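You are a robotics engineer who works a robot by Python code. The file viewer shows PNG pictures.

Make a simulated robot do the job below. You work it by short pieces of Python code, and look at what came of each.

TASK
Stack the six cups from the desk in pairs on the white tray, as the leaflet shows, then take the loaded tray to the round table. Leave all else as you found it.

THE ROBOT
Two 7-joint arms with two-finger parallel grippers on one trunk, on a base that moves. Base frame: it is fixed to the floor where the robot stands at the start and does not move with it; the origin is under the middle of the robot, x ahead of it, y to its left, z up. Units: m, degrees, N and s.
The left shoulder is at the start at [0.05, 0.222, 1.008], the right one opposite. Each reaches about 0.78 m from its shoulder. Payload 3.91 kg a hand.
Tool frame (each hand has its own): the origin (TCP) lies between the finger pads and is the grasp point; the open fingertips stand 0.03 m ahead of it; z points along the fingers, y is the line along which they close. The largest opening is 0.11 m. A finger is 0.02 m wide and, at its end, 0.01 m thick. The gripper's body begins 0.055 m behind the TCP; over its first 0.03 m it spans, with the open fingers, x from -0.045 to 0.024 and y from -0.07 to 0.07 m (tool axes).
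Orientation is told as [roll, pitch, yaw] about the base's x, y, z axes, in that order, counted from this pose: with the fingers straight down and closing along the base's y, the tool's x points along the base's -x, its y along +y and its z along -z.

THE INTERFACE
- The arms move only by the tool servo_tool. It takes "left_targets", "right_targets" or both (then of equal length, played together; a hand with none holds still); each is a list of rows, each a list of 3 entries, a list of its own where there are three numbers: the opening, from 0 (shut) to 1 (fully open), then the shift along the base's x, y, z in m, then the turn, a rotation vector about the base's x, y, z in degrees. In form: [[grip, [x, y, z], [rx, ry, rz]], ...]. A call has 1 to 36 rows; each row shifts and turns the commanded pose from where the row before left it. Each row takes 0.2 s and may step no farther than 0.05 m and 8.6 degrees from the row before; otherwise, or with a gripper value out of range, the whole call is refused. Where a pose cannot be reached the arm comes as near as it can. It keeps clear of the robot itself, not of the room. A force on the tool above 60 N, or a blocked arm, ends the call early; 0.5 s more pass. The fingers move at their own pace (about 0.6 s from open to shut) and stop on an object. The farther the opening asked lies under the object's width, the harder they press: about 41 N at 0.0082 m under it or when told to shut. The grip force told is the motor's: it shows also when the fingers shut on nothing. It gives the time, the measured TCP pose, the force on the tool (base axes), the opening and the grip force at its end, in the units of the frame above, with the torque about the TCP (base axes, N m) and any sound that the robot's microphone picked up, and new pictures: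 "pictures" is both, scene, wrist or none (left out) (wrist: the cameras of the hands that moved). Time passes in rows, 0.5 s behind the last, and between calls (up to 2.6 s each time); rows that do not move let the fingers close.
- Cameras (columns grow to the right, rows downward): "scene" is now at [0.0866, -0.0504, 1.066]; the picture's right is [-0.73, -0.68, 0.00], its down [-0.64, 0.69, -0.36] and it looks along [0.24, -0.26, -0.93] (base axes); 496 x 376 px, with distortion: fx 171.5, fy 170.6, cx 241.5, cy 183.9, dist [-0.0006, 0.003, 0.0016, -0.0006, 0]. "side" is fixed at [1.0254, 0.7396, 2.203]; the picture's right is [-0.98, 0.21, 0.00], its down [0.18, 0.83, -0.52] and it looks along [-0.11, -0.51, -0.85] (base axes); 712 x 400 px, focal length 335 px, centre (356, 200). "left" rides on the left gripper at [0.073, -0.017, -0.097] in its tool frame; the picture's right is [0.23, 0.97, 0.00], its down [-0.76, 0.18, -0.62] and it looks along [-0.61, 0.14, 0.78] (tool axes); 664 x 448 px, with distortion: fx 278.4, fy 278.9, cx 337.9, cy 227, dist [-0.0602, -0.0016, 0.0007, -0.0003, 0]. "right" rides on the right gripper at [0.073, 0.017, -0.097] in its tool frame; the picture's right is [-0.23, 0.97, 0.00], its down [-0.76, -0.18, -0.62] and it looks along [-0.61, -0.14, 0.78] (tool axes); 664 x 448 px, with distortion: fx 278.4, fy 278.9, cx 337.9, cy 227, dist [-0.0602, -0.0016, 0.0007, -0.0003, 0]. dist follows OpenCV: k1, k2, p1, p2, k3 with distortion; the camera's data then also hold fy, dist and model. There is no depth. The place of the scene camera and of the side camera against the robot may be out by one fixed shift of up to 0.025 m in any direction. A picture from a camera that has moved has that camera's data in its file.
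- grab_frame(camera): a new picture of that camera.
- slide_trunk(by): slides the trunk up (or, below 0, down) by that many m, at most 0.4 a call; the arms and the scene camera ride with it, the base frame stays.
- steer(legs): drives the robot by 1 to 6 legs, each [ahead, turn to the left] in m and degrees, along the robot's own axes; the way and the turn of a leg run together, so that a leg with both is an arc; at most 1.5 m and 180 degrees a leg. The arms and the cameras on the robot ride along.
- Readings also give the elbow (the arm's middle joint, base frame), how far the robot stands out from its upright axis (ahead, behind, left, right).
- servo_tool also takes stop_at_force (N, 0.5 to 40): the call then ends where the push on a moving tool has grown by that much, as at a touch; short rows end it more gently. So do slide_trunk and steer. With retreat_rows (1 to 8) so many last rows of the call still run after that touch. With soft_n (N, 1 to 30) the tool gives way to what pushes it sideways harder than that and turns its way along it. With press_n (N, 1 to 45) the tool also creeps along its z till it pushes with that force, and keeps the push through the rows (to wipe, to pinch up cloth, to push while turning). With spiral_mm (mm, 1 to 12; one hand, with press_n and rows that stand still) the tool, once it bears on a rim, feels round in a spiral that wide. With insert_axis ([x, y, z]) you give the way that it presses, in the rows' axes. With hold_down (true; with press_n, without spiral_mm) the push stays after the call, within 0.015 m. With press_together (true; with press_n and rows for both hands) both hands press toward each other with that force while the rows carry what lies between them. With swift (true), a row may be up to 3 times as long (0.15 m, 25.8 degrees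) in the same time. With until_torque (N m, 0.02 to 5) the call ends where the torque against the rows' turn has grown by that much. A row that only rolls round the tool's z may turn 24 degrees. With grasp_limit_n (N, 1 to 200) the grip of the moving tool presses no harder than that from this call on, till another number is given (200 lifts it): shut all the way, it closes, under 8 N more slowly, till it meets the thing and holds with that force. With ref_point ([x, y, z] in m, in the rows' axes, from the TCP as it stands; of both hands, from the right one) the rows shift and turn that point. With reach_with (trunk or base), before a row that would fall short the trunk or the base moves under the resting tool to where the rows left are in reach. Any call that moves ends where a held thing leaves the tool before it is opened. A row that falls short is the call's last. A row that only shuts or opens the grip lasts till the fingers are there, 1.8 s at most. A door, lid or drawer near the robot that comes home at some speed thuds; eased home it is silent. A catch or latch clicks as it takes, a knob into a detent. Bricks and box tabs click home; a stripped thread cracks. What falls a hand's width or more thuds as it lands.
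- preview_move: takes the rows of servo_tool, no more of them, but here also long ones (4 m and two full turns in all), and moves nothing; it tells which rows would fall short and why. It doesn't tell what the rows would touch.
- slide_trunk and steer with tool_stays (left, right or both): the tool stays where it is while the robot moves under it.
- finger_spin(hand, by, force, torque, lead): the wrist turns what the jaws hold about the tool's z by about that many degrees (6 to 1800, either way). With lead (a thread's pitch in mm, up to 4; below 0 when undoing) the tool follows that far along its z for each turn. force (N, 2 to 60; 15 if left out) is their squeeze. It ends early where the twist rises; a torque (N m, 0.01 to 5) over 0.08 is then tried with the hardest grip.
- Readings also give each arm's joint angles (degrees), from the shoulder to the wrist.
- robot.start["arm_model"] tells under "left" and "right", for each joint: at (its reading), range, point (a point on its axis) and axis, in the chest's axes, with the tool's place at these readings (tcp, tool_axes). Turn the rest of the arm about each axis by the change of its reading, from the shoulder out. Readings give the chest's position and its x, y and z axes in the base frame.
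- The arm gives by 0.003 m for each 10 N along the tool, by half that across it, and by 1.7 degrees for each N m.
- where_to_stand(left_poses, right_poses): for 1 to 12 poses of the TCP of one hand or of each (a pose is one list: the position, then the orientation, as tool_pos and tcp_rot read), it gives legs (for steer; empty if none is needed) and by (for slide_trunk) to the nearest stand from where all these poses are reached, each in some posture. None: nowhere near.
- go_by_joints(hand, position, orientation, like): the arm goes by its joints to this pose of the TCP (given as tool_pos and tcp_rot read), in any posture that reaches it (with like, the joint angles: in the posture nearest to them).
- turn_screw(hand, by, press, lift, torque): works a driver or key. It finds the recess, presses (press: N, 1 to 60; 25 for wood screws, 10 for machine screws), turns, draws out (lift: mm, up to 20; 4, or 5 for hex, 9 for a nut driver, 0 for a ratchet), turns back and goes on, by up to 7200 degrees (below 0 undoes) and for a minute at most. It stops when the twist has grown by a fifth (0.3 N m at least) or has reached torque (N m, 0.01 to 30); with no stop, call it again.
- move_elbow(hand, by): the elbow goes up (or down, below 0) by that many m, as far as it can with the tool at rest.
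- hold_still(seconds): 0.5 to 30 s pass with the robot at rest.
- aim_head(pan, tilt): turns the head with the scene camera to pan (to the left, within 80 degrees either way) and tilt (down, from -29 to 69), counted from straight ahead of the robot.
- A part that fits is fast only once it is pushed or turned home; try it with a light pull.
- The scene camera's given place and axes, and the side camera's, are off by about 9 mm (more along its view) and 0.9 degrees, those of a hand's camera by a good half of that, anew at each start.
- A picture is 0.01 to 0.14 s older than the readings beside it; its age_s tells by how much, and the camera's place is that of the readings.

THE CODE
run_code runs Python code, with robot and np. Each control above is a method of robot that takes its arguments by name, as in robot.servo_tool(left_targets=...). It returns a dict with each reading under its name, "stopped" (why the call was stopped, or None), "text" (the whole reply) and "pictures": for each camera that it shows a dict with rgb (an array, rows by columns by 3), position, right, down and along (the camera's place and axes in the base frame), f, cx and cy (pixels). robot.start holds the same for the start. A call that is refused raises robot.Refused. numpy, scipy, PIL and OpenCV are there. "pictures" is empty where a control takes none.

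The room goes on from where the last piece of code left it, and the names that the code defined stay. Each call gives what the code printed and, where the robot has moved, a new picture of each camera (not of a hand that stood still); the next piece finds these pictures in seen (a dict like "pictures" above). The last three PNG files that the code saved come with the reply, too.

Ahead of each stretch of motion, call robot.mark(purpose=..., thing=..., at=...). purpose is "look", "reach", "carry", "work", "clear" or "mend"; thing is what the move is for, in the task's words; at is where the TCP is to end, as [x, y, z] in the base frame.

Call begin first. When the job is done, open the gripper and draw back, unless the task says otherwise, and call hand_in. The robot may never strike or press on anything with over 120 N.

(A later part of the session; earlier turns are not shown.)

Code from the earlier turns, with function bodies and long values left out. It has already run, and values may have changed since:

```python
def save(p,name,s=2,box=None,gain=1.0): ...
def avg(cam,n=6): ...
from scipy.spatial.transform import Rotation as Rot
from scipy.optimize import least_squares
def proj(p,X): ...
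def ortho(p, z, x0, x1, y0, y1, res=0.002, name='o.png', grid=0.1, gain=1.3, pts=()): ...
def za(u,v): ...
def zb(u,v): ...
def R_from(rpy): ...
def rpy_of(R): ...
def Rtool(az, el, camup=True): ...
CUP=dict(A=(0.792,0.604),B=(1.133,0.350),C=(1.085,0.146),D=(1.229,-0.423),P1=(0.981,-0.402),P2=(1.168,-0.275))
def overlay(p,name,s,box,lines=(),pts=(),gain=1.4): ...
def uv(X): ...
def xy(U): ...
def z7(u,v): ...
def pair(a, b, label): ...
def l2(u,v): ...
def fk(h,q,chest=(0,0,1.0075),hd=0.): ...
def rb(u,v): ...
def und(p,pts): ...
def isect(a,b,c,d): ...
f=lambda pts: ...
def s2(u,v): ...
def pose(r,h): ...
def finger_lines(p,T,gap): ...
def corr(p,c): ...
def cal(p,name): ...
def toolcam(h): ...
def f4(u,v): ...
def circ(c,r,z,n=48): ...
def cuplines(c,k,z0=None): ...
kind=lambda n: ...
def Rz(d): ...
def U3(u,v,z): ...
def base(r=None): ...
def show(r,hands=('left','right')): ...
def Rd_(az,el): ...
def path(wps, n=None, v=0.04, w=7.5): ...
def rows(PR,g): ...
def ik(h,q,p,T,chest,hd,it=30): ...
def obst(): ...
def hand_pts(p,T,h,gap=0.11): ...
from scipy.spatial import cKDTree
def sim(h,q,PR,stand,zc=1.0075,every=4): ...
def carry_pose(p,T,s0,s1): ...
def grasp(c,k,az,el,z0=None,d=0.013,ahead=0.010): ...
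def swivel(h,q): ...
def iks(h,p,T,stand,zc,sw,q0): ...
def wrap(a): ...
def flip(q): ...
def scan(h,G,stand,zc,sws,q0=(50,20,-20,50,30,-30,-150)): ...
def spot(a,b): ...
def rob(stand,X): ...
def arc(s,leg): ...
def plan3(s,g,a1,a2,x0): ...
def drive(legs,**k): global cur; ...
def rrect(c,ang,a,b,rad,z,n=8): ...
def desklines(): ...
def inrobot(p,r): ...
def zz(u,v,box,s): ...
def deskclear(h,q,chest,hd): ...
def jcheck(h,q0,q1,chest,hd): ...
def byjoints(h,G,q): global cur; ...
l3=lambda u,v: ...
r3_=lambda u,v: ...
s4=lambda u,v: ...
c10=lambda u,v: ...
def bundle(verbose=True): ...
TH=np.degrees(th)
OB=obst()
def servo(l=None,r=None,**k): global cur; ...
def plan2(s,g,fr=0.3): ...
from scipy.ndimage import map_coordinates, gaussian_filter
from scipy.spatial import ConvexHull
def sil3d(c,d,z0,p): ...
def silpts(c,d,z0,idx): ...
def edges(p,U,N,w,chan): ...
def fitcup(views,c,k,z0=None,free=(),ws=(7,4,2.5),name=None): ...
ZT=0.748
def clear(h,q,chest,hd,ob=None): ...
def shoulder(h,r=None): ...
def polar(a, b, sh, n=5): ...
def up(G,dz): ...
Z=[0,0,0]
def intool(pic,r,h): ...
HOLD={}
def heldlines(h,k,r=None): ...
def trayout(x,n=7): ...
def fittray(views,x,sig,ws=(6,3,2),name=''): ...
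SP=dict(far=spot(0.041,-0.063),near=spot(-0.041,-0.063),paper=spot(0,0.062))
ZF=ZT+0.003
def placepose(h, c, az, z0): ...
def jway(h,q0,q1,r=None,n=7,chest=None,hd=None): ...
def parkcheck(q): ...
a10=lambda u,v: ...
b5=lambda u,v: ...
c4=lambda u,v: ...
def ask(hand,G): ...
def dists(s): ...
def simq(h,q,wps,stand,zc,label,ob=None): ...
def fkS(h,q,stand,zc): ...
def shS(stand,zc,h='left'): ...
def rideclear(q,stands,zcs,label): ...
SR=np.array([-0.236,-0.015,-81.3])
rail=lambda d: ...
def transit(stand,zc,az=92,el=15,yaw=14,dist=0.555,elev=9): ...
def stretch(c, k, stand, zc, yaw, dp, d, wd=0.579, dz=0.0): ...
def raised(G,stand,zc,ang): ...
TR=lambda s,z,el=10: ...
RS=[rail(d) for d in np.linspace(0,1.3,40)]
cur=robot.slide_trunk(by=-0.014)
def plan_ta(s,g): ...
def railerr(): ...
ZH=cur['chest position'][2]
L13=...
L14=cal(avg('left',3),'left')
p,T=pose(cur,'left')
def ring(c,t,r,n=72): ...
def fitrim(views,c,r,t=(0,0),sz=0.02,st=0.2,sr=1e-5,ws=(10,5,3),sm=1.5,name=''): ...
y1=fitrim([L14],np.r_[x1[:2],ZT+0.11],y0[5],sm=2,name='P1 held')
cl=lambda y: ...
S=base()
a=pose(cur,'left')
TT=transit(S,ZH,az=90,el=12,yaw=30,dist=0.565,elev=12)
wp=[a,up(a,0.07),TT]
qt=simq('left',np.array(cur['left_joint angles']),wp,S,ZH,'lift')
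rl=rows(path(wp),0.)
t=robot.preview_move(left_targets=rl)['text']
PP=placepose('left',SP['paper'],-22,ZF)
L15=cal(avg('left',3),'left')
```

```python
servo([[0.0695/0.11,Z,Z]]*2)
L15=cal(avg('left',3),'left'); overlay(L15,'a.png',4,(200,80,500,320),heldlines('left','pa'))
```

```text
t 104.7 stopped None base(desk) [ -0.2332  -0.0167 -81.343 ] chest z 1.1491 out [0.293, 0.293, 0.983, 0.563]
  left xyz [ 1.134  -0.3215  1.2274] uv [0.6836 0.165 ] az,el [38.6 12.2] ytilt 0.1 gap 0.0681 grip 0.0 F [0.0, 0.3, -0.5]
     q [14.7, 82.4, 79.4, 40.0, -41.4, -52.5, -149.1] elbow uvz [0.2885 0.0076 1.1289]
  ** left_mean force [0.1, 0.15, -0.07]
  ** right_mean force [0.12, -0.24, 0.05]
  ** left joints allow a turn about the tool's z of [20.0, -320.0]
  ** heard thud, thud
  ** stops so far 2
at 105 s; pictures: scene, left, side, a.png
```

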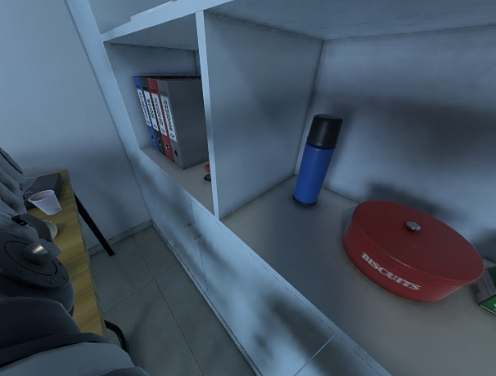

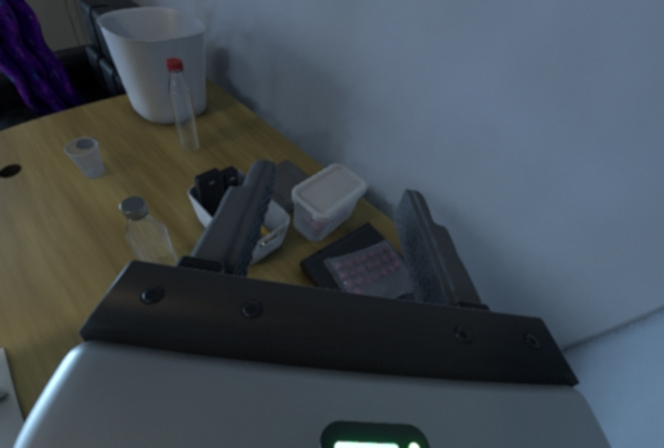

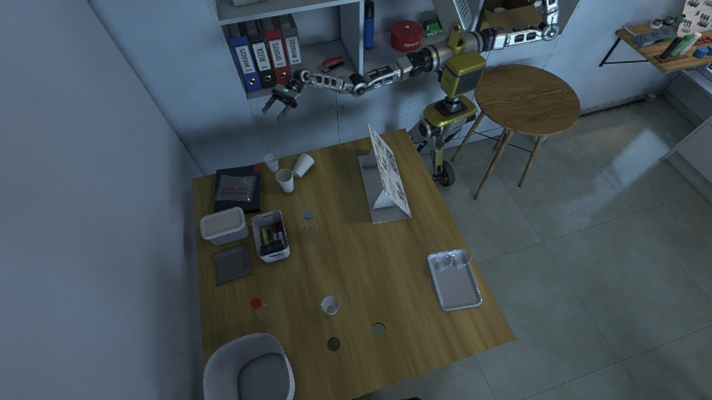

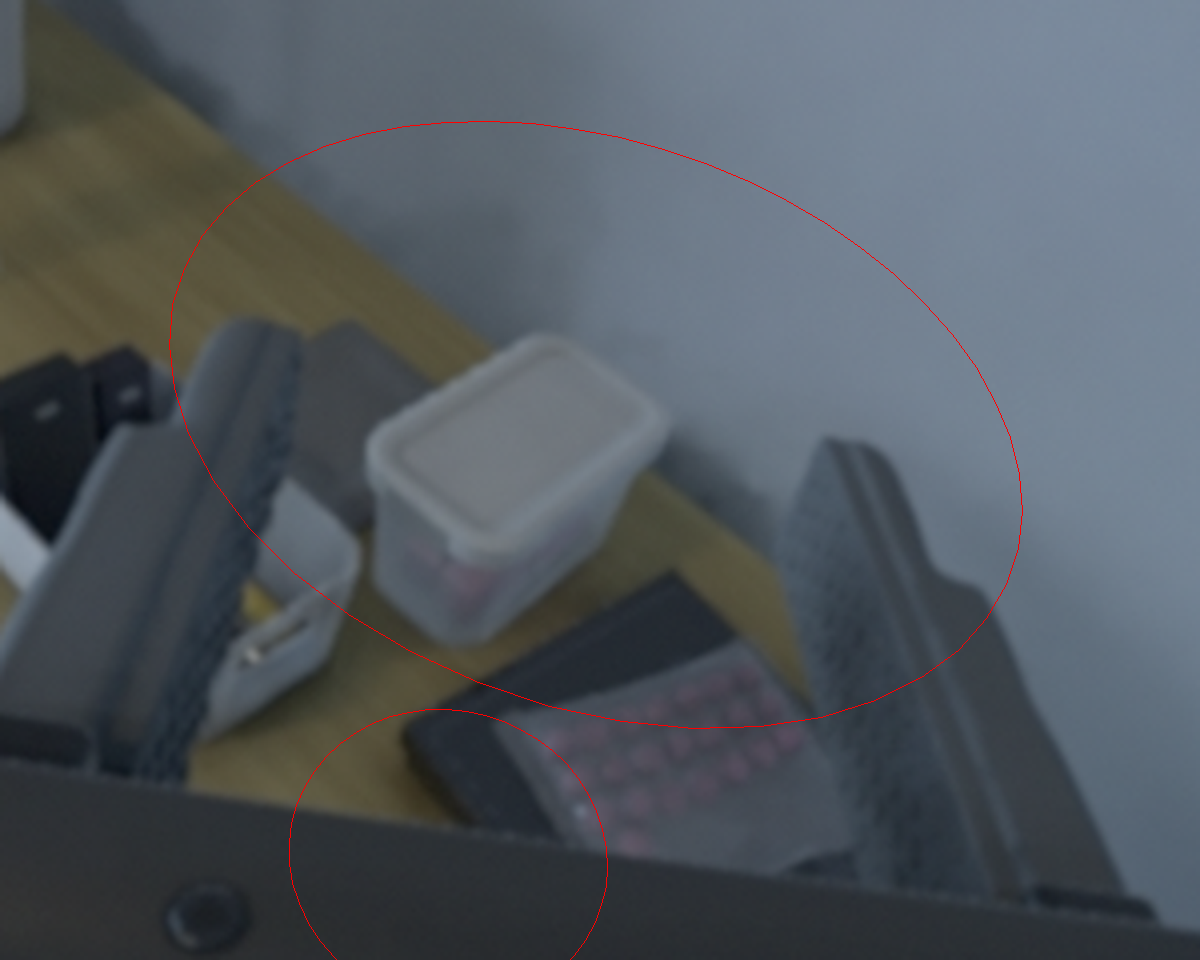

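```python
D5=avg('side',6); D5c=cal(D5,'side'); S16=cal(avg('scene',4),'scene')
overlay(D5c,'a.png',14,(250,135,345,205),cuplines(CUP['P2'],'pa')+cuplines(CUP['D'],'pl'))
save(S16,'b.png',9,(0,150,120,280),1.5)
ortho(D5c,0.785,0.85,1.35,-0.55,-0.15,0.0005,'c.png',grid=0.05)
```

```text
at 105 s; pictures: a.png, b.png, c.png
```

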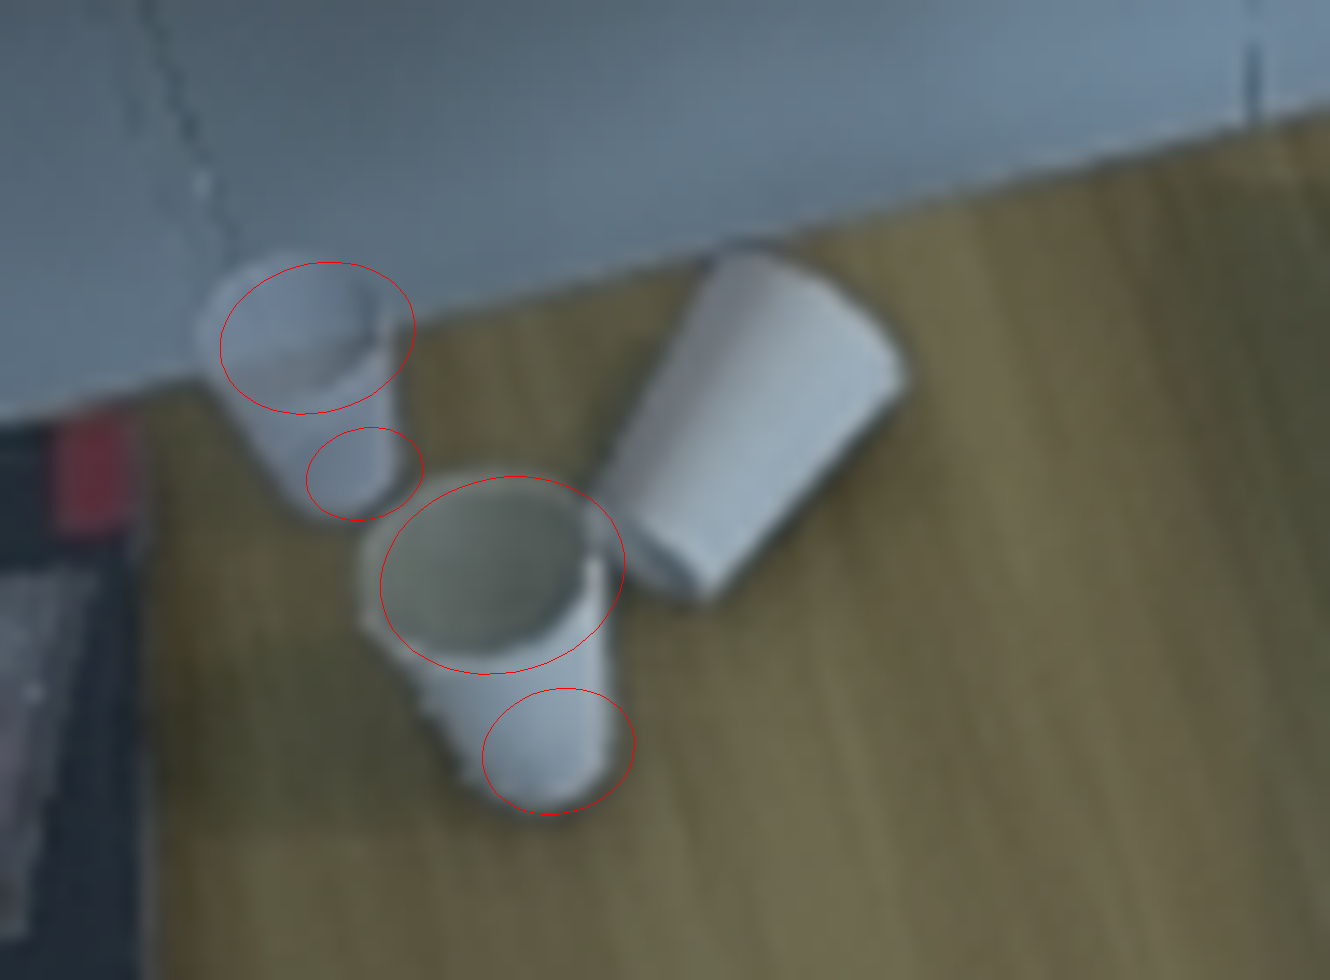

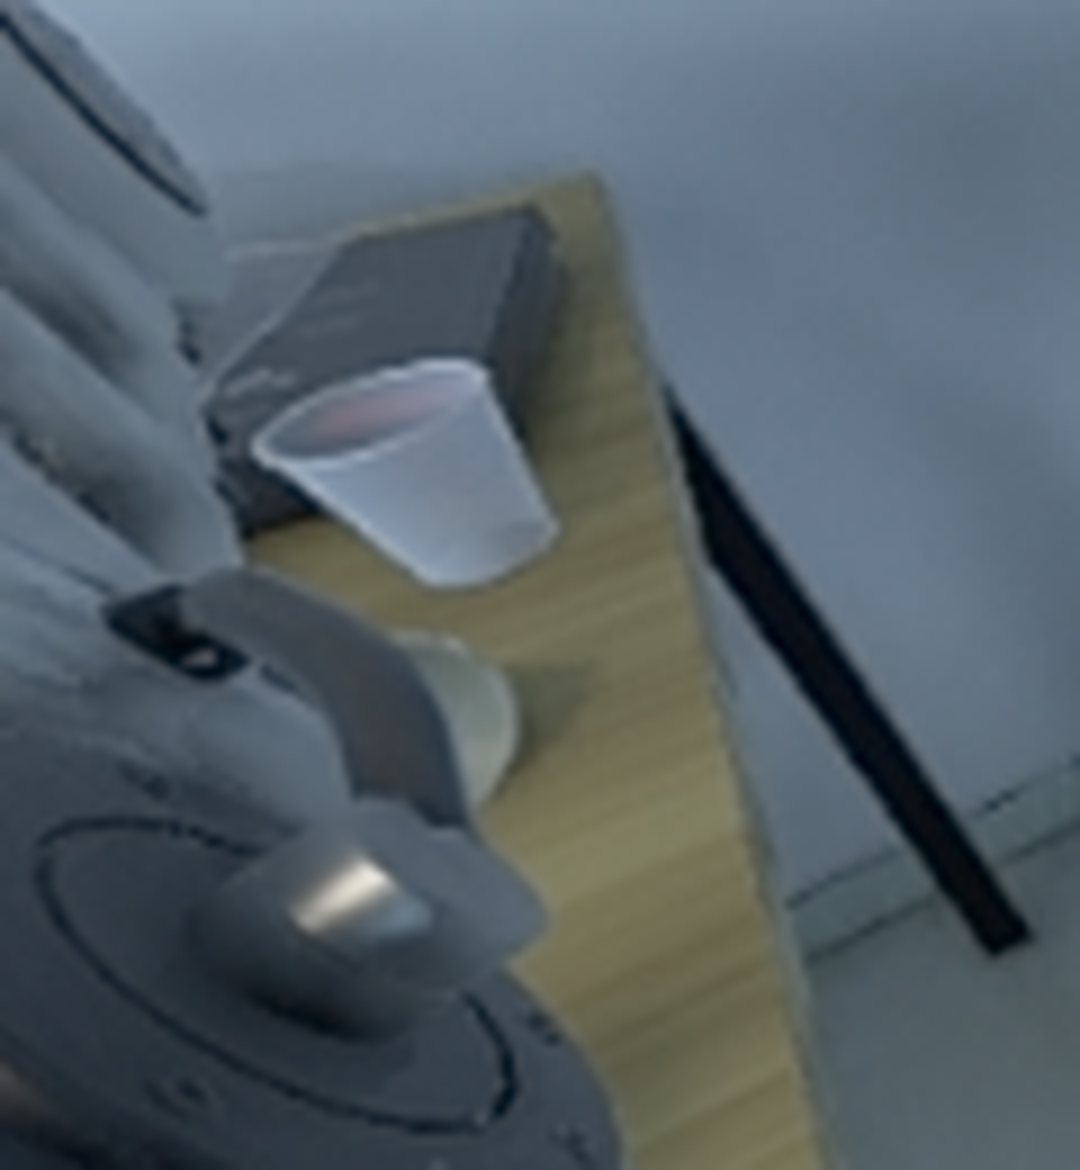

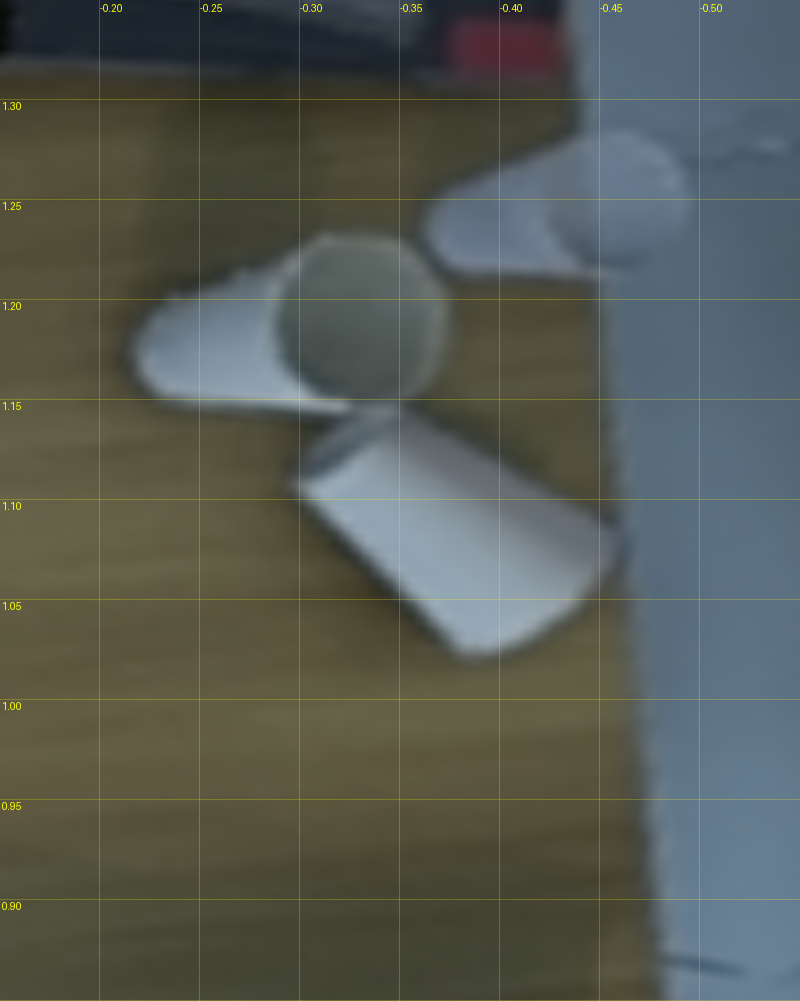

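```python
D6=avg('side',6); print('change',np.abs(D6['rgb']-D5['rgb'])[150:185,288:320].max(),np.abs(seen['side']['rgb'].astype(float)-D6['rgb'])[150:185,288:320].max())
def lying(x,rv=None):
    # x: mouth centre xy, azimuth mouth->base (deg, base frame), half width of the mouth
    r,rb,h=0.0425,0.027,0.111; rv=r if rv is None else rv; tl=np.arctan2(rv-rb,h); a=np.radians(x[2])
    ax=np.array([np.cos(a)*np.cos(tl),np.sin(a)*np.cos(tl),-np.sin(tl)]); e1=np.array([-np.sin(a),np.cos(a),0]); e2=np.cross(ax,e1)
    m=np.r_[x[:2],ZT+rv*np.cos(tl)]; t=np.linspace(0,2*np.pi,49)[:,None]
    return [m+x[3]*np.cos(t)*e1+rv*np.sin(t)*e2,m+h*ax+rb*(np.cos(t)*e1+np.sin(t)*e2)],m,ax
def fitlying(views,x,ws=(3,2,1.5),sw=0.004):
    x=np.array(x,float); x0=x.copy(); pts=lambda y:np.vstack([l[:-1] for l in lying(y)[0]])
    for w in ws:
        obs=[]
        for p in views:
            idx=ConvexHull(proj(p,pts(x))).vertices; i2=np.roll(idx,-1); I=[];J=[];F=[]
            U=proj(p,pts(x))
            for i,j in zip(idx,i2):
                n=max(1,int(np.linalg.norm(U[i]-U[j])/(2*w/3+0.5)))
                for f_ in (np.arange(n)+.5)/n: I.append(i);J.append(j);F.append(f_)
            I,J,F=map(np.array,(I,J,F)); g=lambda y,p=p,I=I,J=J,F=F:proj(p,pts(y)[I]*(1-F[:,None])+pts(y)[J]*F[:,None])
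            V=g(x); T=U[J]-U[I]; N=np.c_[T[:,1],-T[:,0]]; N/=np.linalg.norm(N,axis=1)[:,None]
            if np.mean(np.sum(N*(V-V.mean(0)),1))<0: N=-N
            E=edges(p,V,N,w,p['rgb'][...,2].astype(float)); ok=E[:,1]>3; obs.append((g,ok,V+N*E[:,:1],N))
        f=lambda y:np.concatenate([np.sum((g(y)-V)*N,1)[ok] for g,ok,V,N in obs]+[(y-x0)/[.05,.05,20,sw]])
        s=least_squares(f,x,loss='cauchy',f_scale=0.5,x_scale=np.array([.001,.001,1,.001])); x=s.x
    print('lying',x,'uv',uv(x[:2]),'az',x[2]-TH,'med',np.median(np.abs(s.fun))); return x
XL=fitlying([D5c],[1.052,-0.415,49,0.0425])
overlay(D5c,'a.png',14,(270,140,330,195),lying(XL)[0])
```

```text
change 1.6666666666666714 3.6666666666666643
lying [ 1.055  -0.4132 48.5313  0.0406] uv [0.5963 0.0812] az 43.08833604158419 med 0.2000641581866376
at 105 s; pictures: a.png
```

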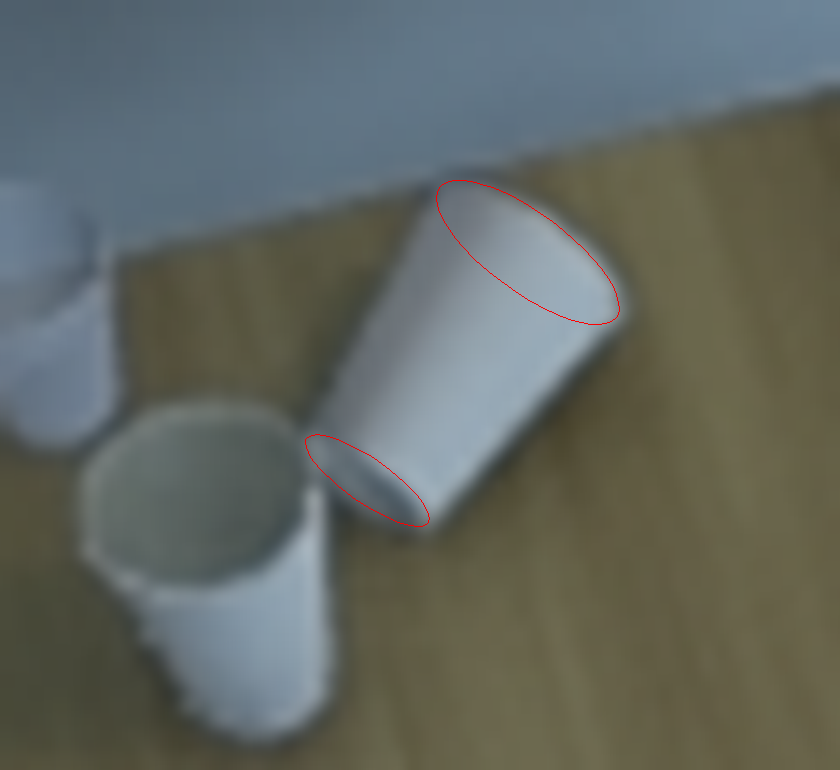

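```python
XL[:2]+=xy([-0.005,0.007])-xy([0,0]); _,m,ax=lying(XL)
Tg=Rd_(43,20); GLy=(m+0.002*ax,Tg); Hv=(m-0.075*Tg[:,2]+[0,0,0.005],Tg)
S=base(); a=pose(cur,'left'); wp=[a,up(Hv,0.09),Hv]
q1_=simq('left',np.array(cur['left_joint angles']),wp,S,ZH,'hover'); simq('left',q1_,[Hv,GLy],S,ZH,'grasp')
rl=rows(path(wp,v=0.038),1.0); t=robot.preview_move(left_targets=rl)['text']; print(t)
robot.mark(purpose="mend",thing="fallen paper cup",at=GLy[0].round(3).tolist())
if t.startswith('every'):
    servo(rl,grasp_limit_n=2); print(swivel('left',cur['left_joint angles']),clear('left',cur['left_joint angles'],cur['chest position'],cur['robot x, y, heading'][2]))
    L17=cal(avg('left',4),'left'); overlay(L17,'a.png',4,(170,20,520,320),lying(XL)[0])
```

```text
hover            14 [   8.   20.   76.   73.  -64.  -53. -113.] sw -4 err 0.000 lim 17 step 12 {'leaflet': 0.099, 'bottle': 0.358, 'cups': 0.768, 'cab': 0.183, 'desk': 0.047}
grasp            4 [  5.  34.  78.  47. -67. -44. -99.] sw 3 err 0.000 lim 43 step 9 {'leaflet': 0.113, 'bottle': 0.329, 'cups': 0.75, 'cab': 0.183, 'desk': 0.016}
every row is in reach
t 108.6 stopped None base(desk) [ -0.2332  -0.0167 -81.343 ] chest z 1.1496 out [0.293, 0.293, 0.835, 0.563]
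  left xyz [ 1.0035 -0.4575  0.8197] uv [0.5408 0.042 ] az,el [43.  19.8] ytilt 0.0 gap 0.11 grip 0.0 F [0.0, 0.1, 0.2]
     q [7.2, 20.7, 74.6, 73.1, -62.6, -53.7, -112.0] elbow uvz [ 0.1224 -0.0506  0.8793]
  ** left joints allow a turn about the tool's z of [130.0, -290.0]
  ** stops so far 2
-1.8809728092973588 {'leaflet': np.float64(0.14514712591959364), 'bottle': np.float64(0.3906248914402114), 'cups': np.float64(0.765999611087317), 'cab': np.float64(0.18587162141217703), 'desk': np.float64(0.04724505912449506)}
at 109 s; pictures: scene, left, side, a.png
```

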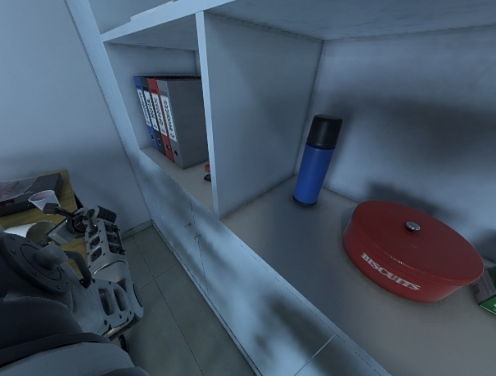

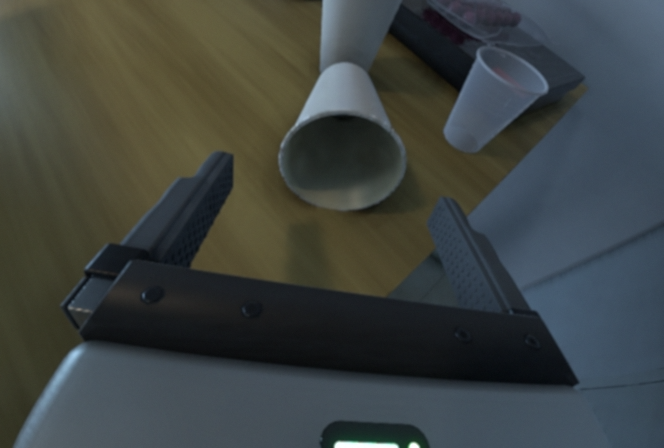

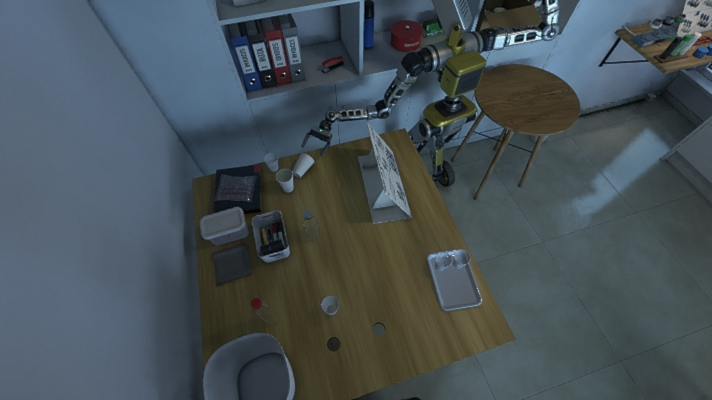

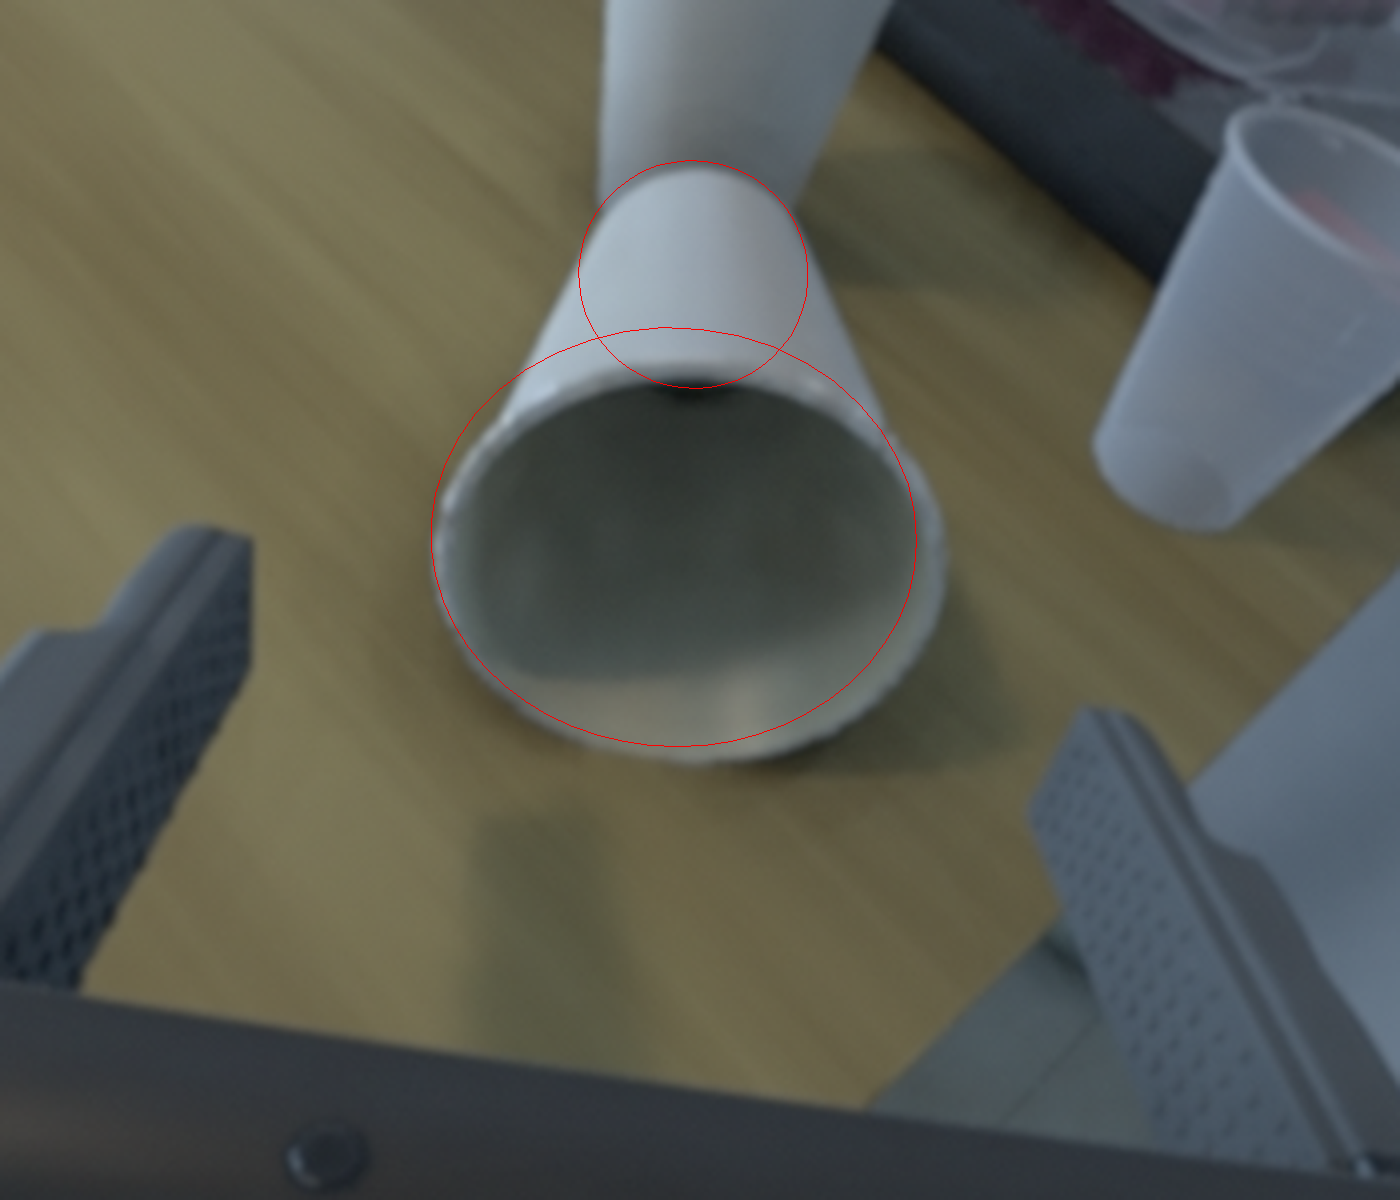

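```python
pts=[zz(*a,(170,20),4) for a in [(440,560),(462,478),(520,415),(600,382),(690,371),(780,385),(865,428),(925,495),(941,560),(915,645),(850,715),(770,752),(690,758),(600,745),(520,705),(460,635)]]
def oval(y,t):
    a=np.radians(y[2]); tl=np.radians(6); ax=np.array([np.cos(a)*np.cos(tl),np.sin(a)*np.cos(tl),-np.sin(tl)]); e1=np.array([-np.sin(a),np.cos(a),0]); e2=np.cross(ax,e1)
    return np.r_[y[:2],ZT+0.002+y[4]*np.cos(tl)]+y[3]*np.cos(t)[:,None]*e1+y[4]*np.sin(t)[:,None]*e2
tt=np.linspace(0,2*np.pi,720)
s=least_squares(lambda y:np.r_[cKDTree(proj(L17,oval(y,tt))).query(pts)[0],(y[2]-XL[2])/2],[*XL[:3],0.041,0.037],x_scale=[.001,.001,1,.001,.001],diff_step=1e-3); print(s.x,uv(s.x[:2]),np.abs(s.fun).max()); YL=s.x
XL[:2]=YL[:2]; XL[3]=0.0425
x2=fitcup([L17,L13,L14],CUP['P2'],'pa',name='P2'); x3=fitcup([L17,L13,L14],CUP['D'],'pl',name='D'); CUP['P2']=x2[:2]; CUP['D']=x3[:2]
a,b=lying(XL,0.040)[0]; OB['fallen']=np.vstack([a*(1-t)+b*t for t in np.linspace(0,1,10)])
OB['D']=circ(CUP['D'],0.036,ZT+0.083,24)
S=base(); q0=np.array(cur['left_joint angles']); a=pose(cur,'left')
for ZL,yaw,dp,wd in ((0.96,6,10,0.578),(0.94,8,10,0.578),(0.93,10,11,0.578),(0.92,8,14,0.578)):
    G,ah=stretch(CUP['P2'],'pa',S,ZL,yaw,dp,0.009,wd); print('==',ZL,yaw,dp,'ahead %.3f'%ah,'el %.1f'%np.degrees(np.arcsin(-G[1][2,2])))
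    Hv=raised(G,S,ZL,7); Ht=up(Hv,ZH-ZL)
    q4_=simq('left',q0,[a,up(a,0.1),Ht],S,ZH,'raise'); rideclear(q4_,[S]*12,np.linspace(ZH,ZL,12),'trunk down')
    q5_=simq('left',q4_,[Hv,G],S,ZL,'descend')
    q6_=simq('left',q5_,[G,raised(G,S,ZL,6),raised(G,S,ZL,12)],S,ZL,'lift'); rideclear(q6_,[S]*12,np.linspace(ZH,ZL,12),'trunk up'); rideclear(q6_,RS,[ZH]*40,'rail')
```

```text
[ 1.0478 -0.413  49.4704  0.0411  0.0409] [0.5891 0.0821] 1.093545364555622
fit P2 xy [ 1.1762 -0.2636] uv [0.7311 0.2186] r,rb,h,z0 [0.0425 0.028  0.111  0.748 ] med px 0.47 n 99
fit D xy [ 1.2373 -0.4096] uv [0.7781 0.0675] r,rb,h,z0 [0.0357 0.0222 0.083  0.748 ] med px 0.74 n 179
== 0.96 6 10 ahead 0.025 el 18.0
raise            13 [ -24.   78.  128.   28.  -22.  -35. -172.] sw -13 err 0.001 lim 0 step 16 {'leaflet': 0.058, 'bottle': 0.253, 'cups': 0.749, 'fallen': 0.038, 'D': 0.14, 'cab': 0.185, 'desk': 0.046}
trunk down       {'leaflet': 0.036, 'bottle': 0.195, 'cups': 0.702, 'fallen': 0.096, 'D': 0.095, 'cab': 0.232, 'desk': 0.118}
descend          4 [ -18.   71.  117.   28.  -20.  -29. -167.] sw -8 err 0.000 lim 0 step 4 {'leaflet': 0.056, 'bottle': 0.192, 'cups': 0.696, 'fallen': 0.028, 'D': 0.054, 'cab': 0.232, 'desk': 0.081}
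lift             6 [ -43.   82.  144.   28.  -19.  -40. -172.] sw -10 err 0.001 lim 0 step 8 {'leaflet': 0.049, 'bottle': 0.192, 'cups': 0.696, 'fallen': 0.028, 'D': 0.054, 'cab': 0.232, 'desk': 0.081}
trunk up         {'leaflet': 0.032, 'bottle': 0.205, 'cups': 0.708, 'fallen': 0.143, 'D': 0.139, 'cab': 0.232, 'desk': 0.144}
rail             {'leaflet': 0.056, 'bottle': 0.192, 'cups': 0.232, 'fallen': 0.326, 'D': 0.321, 'cab': 0.234, 'desk': 0.333}
== 0.94 8 10 ahead 0.023 el 16.6
raise            13 [ -10.   81.  125.   28.  -34.  -34. -172.] sw -25 err 0.001 lim 0 step 15 {'leaflet': 0.064, 'bottle': 0.265, 'cups': 0.759, 'fallen': 0.038, 'D': 0.14, 'cab': 0.185, 'desk': 0.046}
trunk down       {'leaflet': 0.052, 'bottle': 0.195, 'cups': 0.706, 'fallen': 0.094, 'D': 0.096, 'cab': 0.232, 'desk': 0.109}
descend          4 [  -9.   74.  120.   28.  -32.  -28. -168.] sw -20 err 0.000 lim 0 step 3 {'leaflet': 0.074, 'bottle': 0.192, 'cups': 0.701, 'fallen': 0.025, 'D': 0.053, 'cab': 0.232, 'desk': 0.071}
lift             6 [ -24.   86.  139.   28.  -33.  -39. -172.] sw -25 err 0.005 lim 0 step 5 {'leaflet': 0.07, 'bottle': 0.192, 'cups': 0.701, 'fallen': 0.025, 'D': 0.053, 'cab': 0.232, 'desk': 0.071}
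trunk up         {'leaflet': 0.052, 'bottle': 0.206, 'cups': 0.712, 'fallen': 0.142, 'D': 0.139, 'cab': 0.232, 'desk': 0.135}
rail             {'leaflet': 0.069, 'bottle': 0.21, 'cups': 0.246, 'fallen': 0.345, 'D': 0.338, 'cab': 0.234, 'desk': 0.344}
== 0.93 10 11 ahead 0.025 el 16.9
raise            13 [  -3.   83.  120.   28.  -39.  -36. -169.] sw -27 err 0.000 lim 3 step 15 {'leaflet': 0.07, 'bottle': 0.273, 'cups': 0.766, 'fallen': 0.038, 'D': 0.14, 'cab': 0.185, 'desk': 0.046}
trunk down       {'leaflet': 0.059, 'bottle': 0.197, 'cups': 0.71, 'fallen': 0.094, 'D': 0.095, 'cab': 0.232, 'desk': 0.105}
descend          4 [  -3.   76.  118.   28.  -40.  -29. -165.] sw -24 err 0.000 lim 3 step 3 {'leaflet': 0.079, 'bottle': 0.194, 'cups': 0.706, 'fallen': 0.026, 'D': 0.052, 'cab': 0.232, 'desk': 0.068}
lift             6 [  -3.   88.  121.   28.  -40.  -40. -171.] sw -28 err 0.000 lim 1 step 3 {'leaflet': 0.077, 'bottle': 0.194, 'cups': 0.706, 'fallen': 0.026, 'D': 0.052, 'cab': 0.232, 'desk': 0.068}
trunk up         {'leaflet': 0.06, 'bottle': 0.207, 'cups': 0.715, 'fallen': 0.141, 'D': 0.138, 'cab': 0.232, 'desk': 0.128}
rail             {'leaflet': 0.076, 'bottle': 0.218, 'cups': 0.253, 'fallen': 0.353, 'D': 0.347, 'cab': 0.234, 'desk': 0.345}
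== 0.92 8 14 ahead 0.026 el 19.1
raise            13 [ -12.   85.  129.   28.  -34.  -39. -172.] sw -27 err 0.007 lim 0 step 19 {'leaflet': 0.074, 'bottle': 0.278, 'cups': 0.767, 'fallen': 0.038, 'D': 0.14, 'cab': 0.185, 'desk': 0.046}
trunk down       {'leaflet': 0.054, 'bottle': 0.196, 'cups': 0.706, 'fallen': 0.097, 'D': 0.097, 'cab': 0.232, 'desk': 0.105}
descend          4 [ -16.   76.  121.   28.  -27.  -34. -167.] sw -14 err 0.004 lim 0 step 6 {'leaflet': 0.07, 'bottle': 0.193, 'cups': 0.701, 'fallen': 0.03, 'D': 0.053, 'cab': 0.232, 'desk': 0.065}
lift             6 [ -24.   90.  146.   28.  -39.  -43. -172.] sw -33 err 0.017 lim 0 step 9 {'leaflet': 0.069, 'bottle': 0.193, 'cups': 0.701, 'fallen': 0.03, 'D': 0.053, 'cab': 0.232, 'desk': 0.065}
trunk up         {'leaflet': 0.06, 'bottle': 0.208, 'cups': 0.713, 'fallen': 0.145, 'D': 0.144, 'cab': 0.232, 'desk': 0.118}
rail             {'leaflet': 0.089, 'bottle': 0.228, 'cups': 0.265, 'fallen': 0.368, 'D': 0.367, 'cab': 0.234, 'desk': 0.345}
at 109 s; pictures: none, as the robot has not moved
```

```python
def ridge(p,U,w,sm=1.2):
    T=np.roll(U,-1,0)-np.roll(U,1,0); N=np.c_[T[:,1],-T[:,0]]; N/=np.linalg.norm(N,axis=1)[:,None]
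    if np.mean(np.sum(N*(U-U.mean(0)),1))<0: N=-N
    img=p['rgb'].astype(float)[...,2]; img=gaussian_filter(img,sm)-gaussian_filter(img,sm*2.2); t_=np.arange(-w,w+.01,0.25); o=[]
    for u,n in zip(U,N):
        q=u+np.outer(t_,n); g=map_coordinates(img,[q[:,1],q[:,0]],order=1); o.append(t_[np.argmax(g)])
    return U+N*np.array(o)[:,None],N
t72=np.linspace(0,2*np.pi,72,endpoint=False); y=YL.copy()
for w in (4,2.5):
    V,N=ridge(L17,proj(L17,oval(y,t72)),w)
    s=least_squares(lambda y:np.r_[np.sum((proj(L17,oval(y,t72))-V)*N,1),(y[2]-48.5)/2],y,loss='cauchy',f_scale=0.7,x_scale=[.001,.001,1,.001,.001]); y=s.x
print(y,np.median(np.abs(s.fun)))
J=s.jac; print('sd',np.sqrt(np.diag(np.linalg.inv(J.T@J)))*0.5)
for b in (0.036,0.038,0.040,0.0412):
    s2_=least_squares(lambda z:np.r_[np.sum((proj(L17,oval([*z,b],t72))-V)*N,1),(z[2]-48.5)/2],y[:4],x_scale=[.001,.001,1,.001]); print(b,s2_.x,'rms',np.sqrt(np.mean(s2_.fun**2)).round(2))
YL=y; XL[:3]=y[:3]
overlay(L17,'a.png',7,(255,50,435,225),[oval(y,tt),lying(XL)[0][1]])
```

```text
[ 1.0485 -0.4116 48.685   0.0407  0.0414] 0.28190561433783107
sd [0.0001 0.0001 0.2982 0.0001 0.0001]
0.036 [ 1.0539 -0.4071 49.0464  0.0448] rms 4.94
0.038 [ 1.0519 -0.4088 48.8883  0.0433] rms 3.17
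0.04 [ 1.0498 -0.4104 48.7139  0.0417] rms 1.39
0.0412 [ 1.0486 -0.4114 48.5993  0.0408] rms 0.66
at 109 s; pictures: a.png
```

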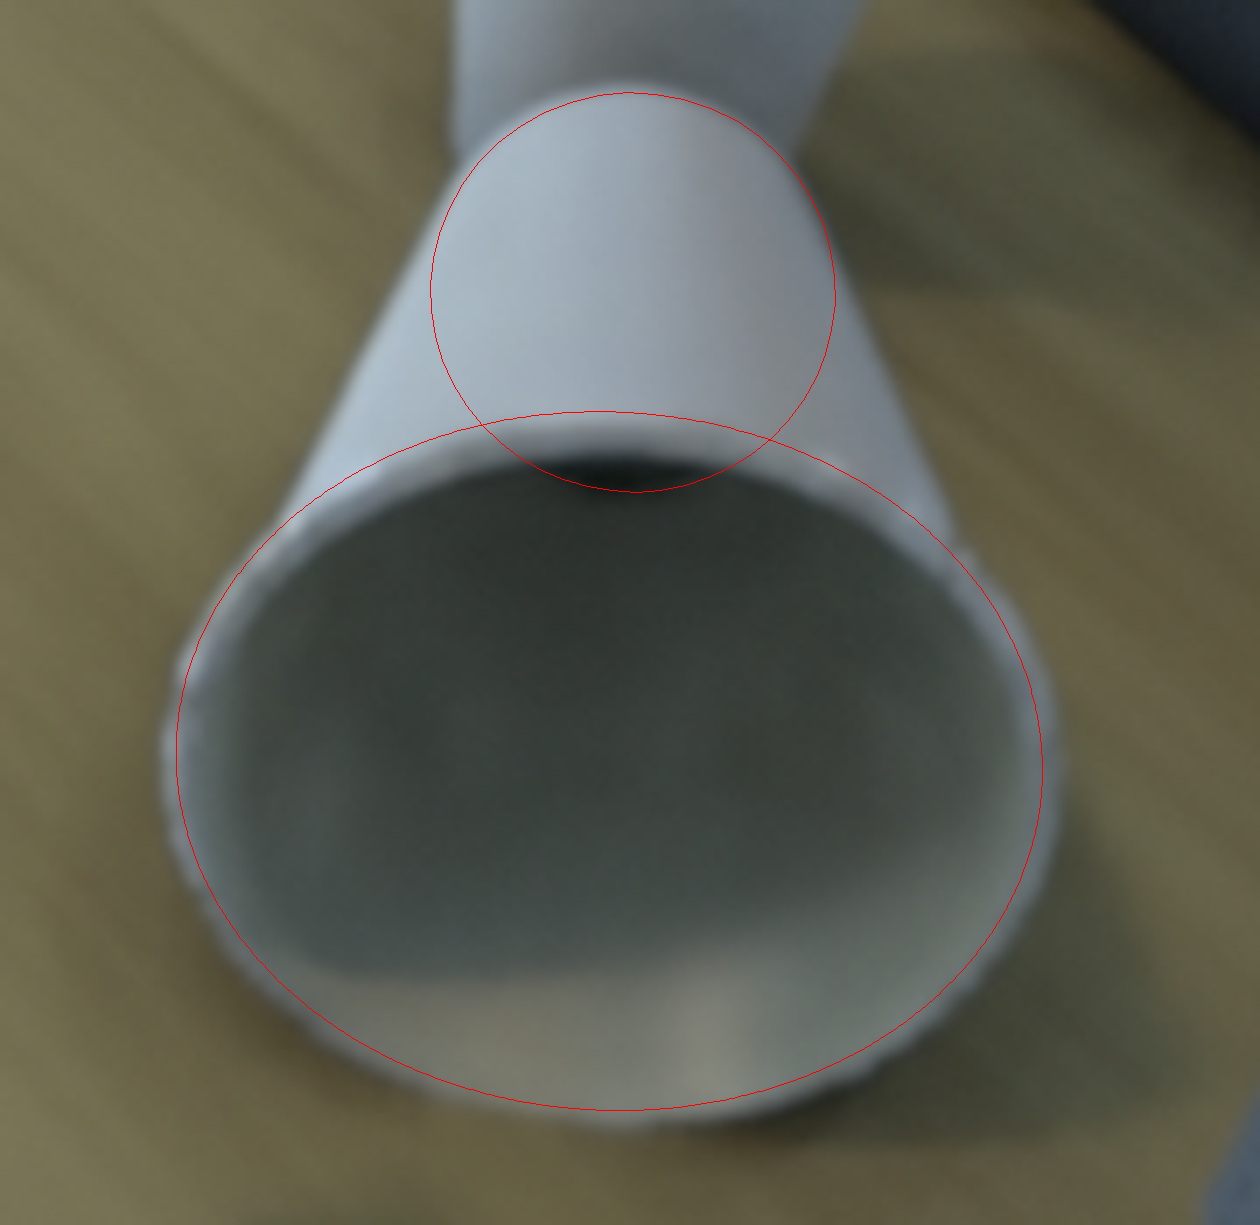

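```python
_,m,ax=lying(XL); Tg=Rd_(XL[2]-TH,22); GLy=(m+0.003*ax+[0,0,0.001],Tg); print(GLy[0],uv(GLy[0]))
S=base(); q0=np.array(cur['left_joint angles']); a=pose(cur,'left')
ob={k:OB[k] for k in ('leaflet','bottle','cups','D')}
q1_=simq('left',q0,[a,GLy],S,ZH,'grasp',ob)
TT=transit(S,ZH,az=89,el=22,yaw=32,dist=0.565,elev=12)
q2_=simq('left',q1_,[GLy,up(GLy,0.12),TT],S,ZH,'lift',ob); rideclear(q2_,RS,[ZH]*40,'rail')
ua=Tg.T@(-ax); ob_=Tg.T@(m+0.111*ax-GLy[0]); print(ua,ob_)
def upright(o,ua,c,az,z0):
    el=np.degrees(np.arctan2(-ua[2],ua[0])); T=Rd_(az,el); v=T@ua; T=Rot.from_rotvec(np.cross(v,[0,0,1])).as_matrix()@T
    return np.r_[c[:2],z0]-T@o,T
for dist in (1.30,1.18):
  STx=rail(dist)
  for az in (-20,30,60,90,120):
    PP=upright(ob_,ua,SP['paper'],az,ZF); print('== rail',dist,'az',az)
    q3_=simq('left',q2_,polar(fkS('left',q2_,STx,ZH),up(PP,0.11),shS(STx,ZH))+[PP],STx,ZH,'place',ob)
    G,ah=stretch(CUP['P2'],'pa',SR,0.92,10,0,0.009,0.579); Ht=carry_pose(*up(raised(G,SR,0.92,11),ZH-0.92),SR,STx)
    q4_=simq('left',q3_,[PP]+polar(up(PP,0.07),Ht,shS(STx,ZH)),STx,ZH,'to transit',ob)
```

```text
[ 1.0504 -0.4093  0.7907] [0.5921 0.0855]
grasp            4 [   5.   35.   77.   48.  -63.  -46. -102.] sw 3 err 0.000 lim 44 step 9 {'leaflet': 0.114, 'bottle': 0.333, 'cups': 0.753, 'D': 0.09, 'cab': 0.185, 'desk': 0.02}
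lift             13 [  13.   82.   79.   40.  -36.  -62. -150.] sw -2 err 0.000 lim 20 step 10 {'leaflet': 0.096, 'bottle': 0.333, 'cups': 0.753, 'D': 0.08, 'cab': 0.222, 'desk': 0.02}
rail             {'leaflet': 0.049, 'bottle': 0.22, 'cups': 0.225, 'fallen': 0.349, 'D': 0.345, 'cab': 0.234, 'desk': 0.326}
[-0.2428  0.     -0.9701] [0.0253 0.     0.1051]
== rail 1.3 az -20
place            23 [  30.   65.  -22.   68.   78. -100. -129.] sw 70 err 0.011 lim 0 step 18 {'leaflet': 0.344, 'bottle': 0.549, 'cups': 0.026, 'D': 0.962, 'cab': 1.198, 'desk': 0.078}
to transit       24 [ 33. 112. -99.  27.  62. -19. -84.] sw 156 err 0.000 lim 6 step 8 {'leaflet': 0.344, 'bottle': 0.549, 'cups': 0.026, 'D': 0.962, 'cab': 1.198, 'desk': 0.078}
== rail 1.3 az 30
place            22 [  69.    7.   87.   78.  -62. -104. -152.] sw -72 err 0.031 lim 0 step 26 {'leaflet': 0.342, 'bottle': 0.587, 'cups': 0.026, 'D': 0.99, 'cab': 1.206, 'desk': 0.078}
to transit       23 [  44.   85.   92.   27.  -57.  -21. -171.] sw -46 err 0.001 lim 0 step 7 {'leaflet': 0.342, 'bottle': 0.587, 'cups': 0.026, 'D': 0.99, 'cab': 1.206, 'desk': 0.078}
== rail 1.3 az 60
place            22 [  65.    4.   84.   85.  -53. -103. -124.] sw -68 err 0.011 lim 0 step 15 {'leaflet': 0.358, 'bottle': 0.593, 'cups': 0.051, 'D': 0.989, 'cab': 1.223, 'desk': 0.078}
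to transit       23 [  39.   85.   95.   27.  -56.  -21. -170.] sw -44 err 0.000 lim 2 step 9 {'leaflet': 0.358, 'bottle': 0.593, 'cups': 0.051, 'D': 0.989, 'cab': 1.222, 'desk': 0.078}
== rail 1.3 az 90
place            22 [  60.    1.   80.   92.  -46. -101.  -93.] sw -62 err 0.006 lim 0 step 12 {'leaflet': 0.387, 'bottle': 0.596, 'cups': 0.066, 'D': 1.003, 'cab': 1.234, 'desk': 0.078}
to transit       23 [  26.   85.  103.   27.  -53.  -22. -169.] sw -39 err 0.000 lim 3 step 10 {'leaflet': 0.387, 'bottle': 0.596, 'cups': 0.066, 'D': 1.003, 'cab': 1.24, 'desk': 0.078}
== rail 1.3 az 120
place            22 [ 56.  -3.  75.  96. -44. -97. -61.] sw -57 err 0.004 lim 0 step 11 {'leaflet': 0.376, 'bottle': 0.622, 'cups': 0.033, 'D': 1.035, 'cab': 1.223, 'desk': 0.078}
to transit       23 [  16.   85.  109.   27.  -51.  -23. -167.] sw -36 err 0.000 lim 5 step 10 {'leaflet': 0.376, 'bottle': 0.622, 'cups': 0.033, 'D': 1.035, 'cab': 1.223, 'desk': 0.078}
== rail 1.18 az -20
place            20 [ -16.   55.   33.   94.   67. -113. -131.] sw 57 err 0.254 lim 0 step 52 {'leaflet': 0.29, 'bottle': 0.511, 'cups': 0.026, 'D': 0.908, 'cab': 1.145, 'desk': 0.078}
to transit       22 [ -55.   78.  129.   27.  -20.  -30. -145.] sw 16 err 0.000 lim 0 step 10 {'leaflet': 0.344, 'bottle': 0.549, 'cups': 0.026, 'D': 0.962, 'cab': 1.198, 'desk': 0.078}
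== rail 1.18 az 30
place            19 [  60.    8.   88.   99.  -59. -114. -172.] sw -63 err 0.027 lim 0 step 17 {'leaflet': 0.342, 'bottle': 0.584, 'cups': 0.026, 'D': 0.99, 'cab': 1.113, 'desk': 0.078}
to transit       21 [  29.   85.  102.   27.  -54.  -22. -169.] sw -41 err 0.021 lim 0 step 10 {'leaflet': 0.342, 'bottle': 0.577, 'cups': 0.026, 'D': 0.99, 'cab': 1.123, 'desk': 0.078}
== rail 1.18 az 60
place            19 [  69.    7.   97.  105.  -62. -104. -150.] sw -76 err 0.003 lim 0 step 14 {'leaflet': 0.358, 'bottle': 0.593, 'cups': 0.051, 'D': 0.989, 'cab': 1.11, 'desk': 0.078}
to transit       21 [  38.   85.   96.   27.  -56.  -21. -170.] sw -44 err 0.001 lim 0 step 9 {'leaflet': 0.358, 'bottle': 0.59, 'cups': 0.051, 'D': 0.989, 'cab': 1.113, 'desk': 0.078}
== rail 1.18 az 90
place            19 [  65.    3.   95.  111.  -54. -103. -120.] sw -72 err 0.002 lim 0 step 12 {'leaflet': 0.387, 'bottle': 0.596, 'cups': 0.066, 'D': 1.003, 'cab': 1.111, 'desk': 0.078}
to transit       21 [  32.   85.   99.   27.  -55.  -22. -170.] sw -42 err 0.000 lim 2 step 9 {'leaflet': 0.387, 'bottle': 0.596, 'cups': 0.066, 'D': 1.003, 'cab': 1.114, 'desk': 0.078}
== rail 1.18 az 120
place            20 [  59.   -2.   91.  115.  -47. -101.  -86.] sw -65 err 0.001 lim 0 step 11 {'leaflet': 0.376, 'bottle': 0.622, 'cups': 0.033, 'D': 1.035, 'cab': 1.117, 'desk': 0.078}
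to transit       21 [  19.   85.  108.   27.  -51.  -23. -168.] sw -37 err 0.000 lim 4 step 10 {'leaflet': 0.376, 'bottle': 0.622, 'cups': 0.033, 'D': 1.035, 'cab': 1.122, 'desk': 0.078}
at 109 s; pictures: none, as the robot has not moved
```

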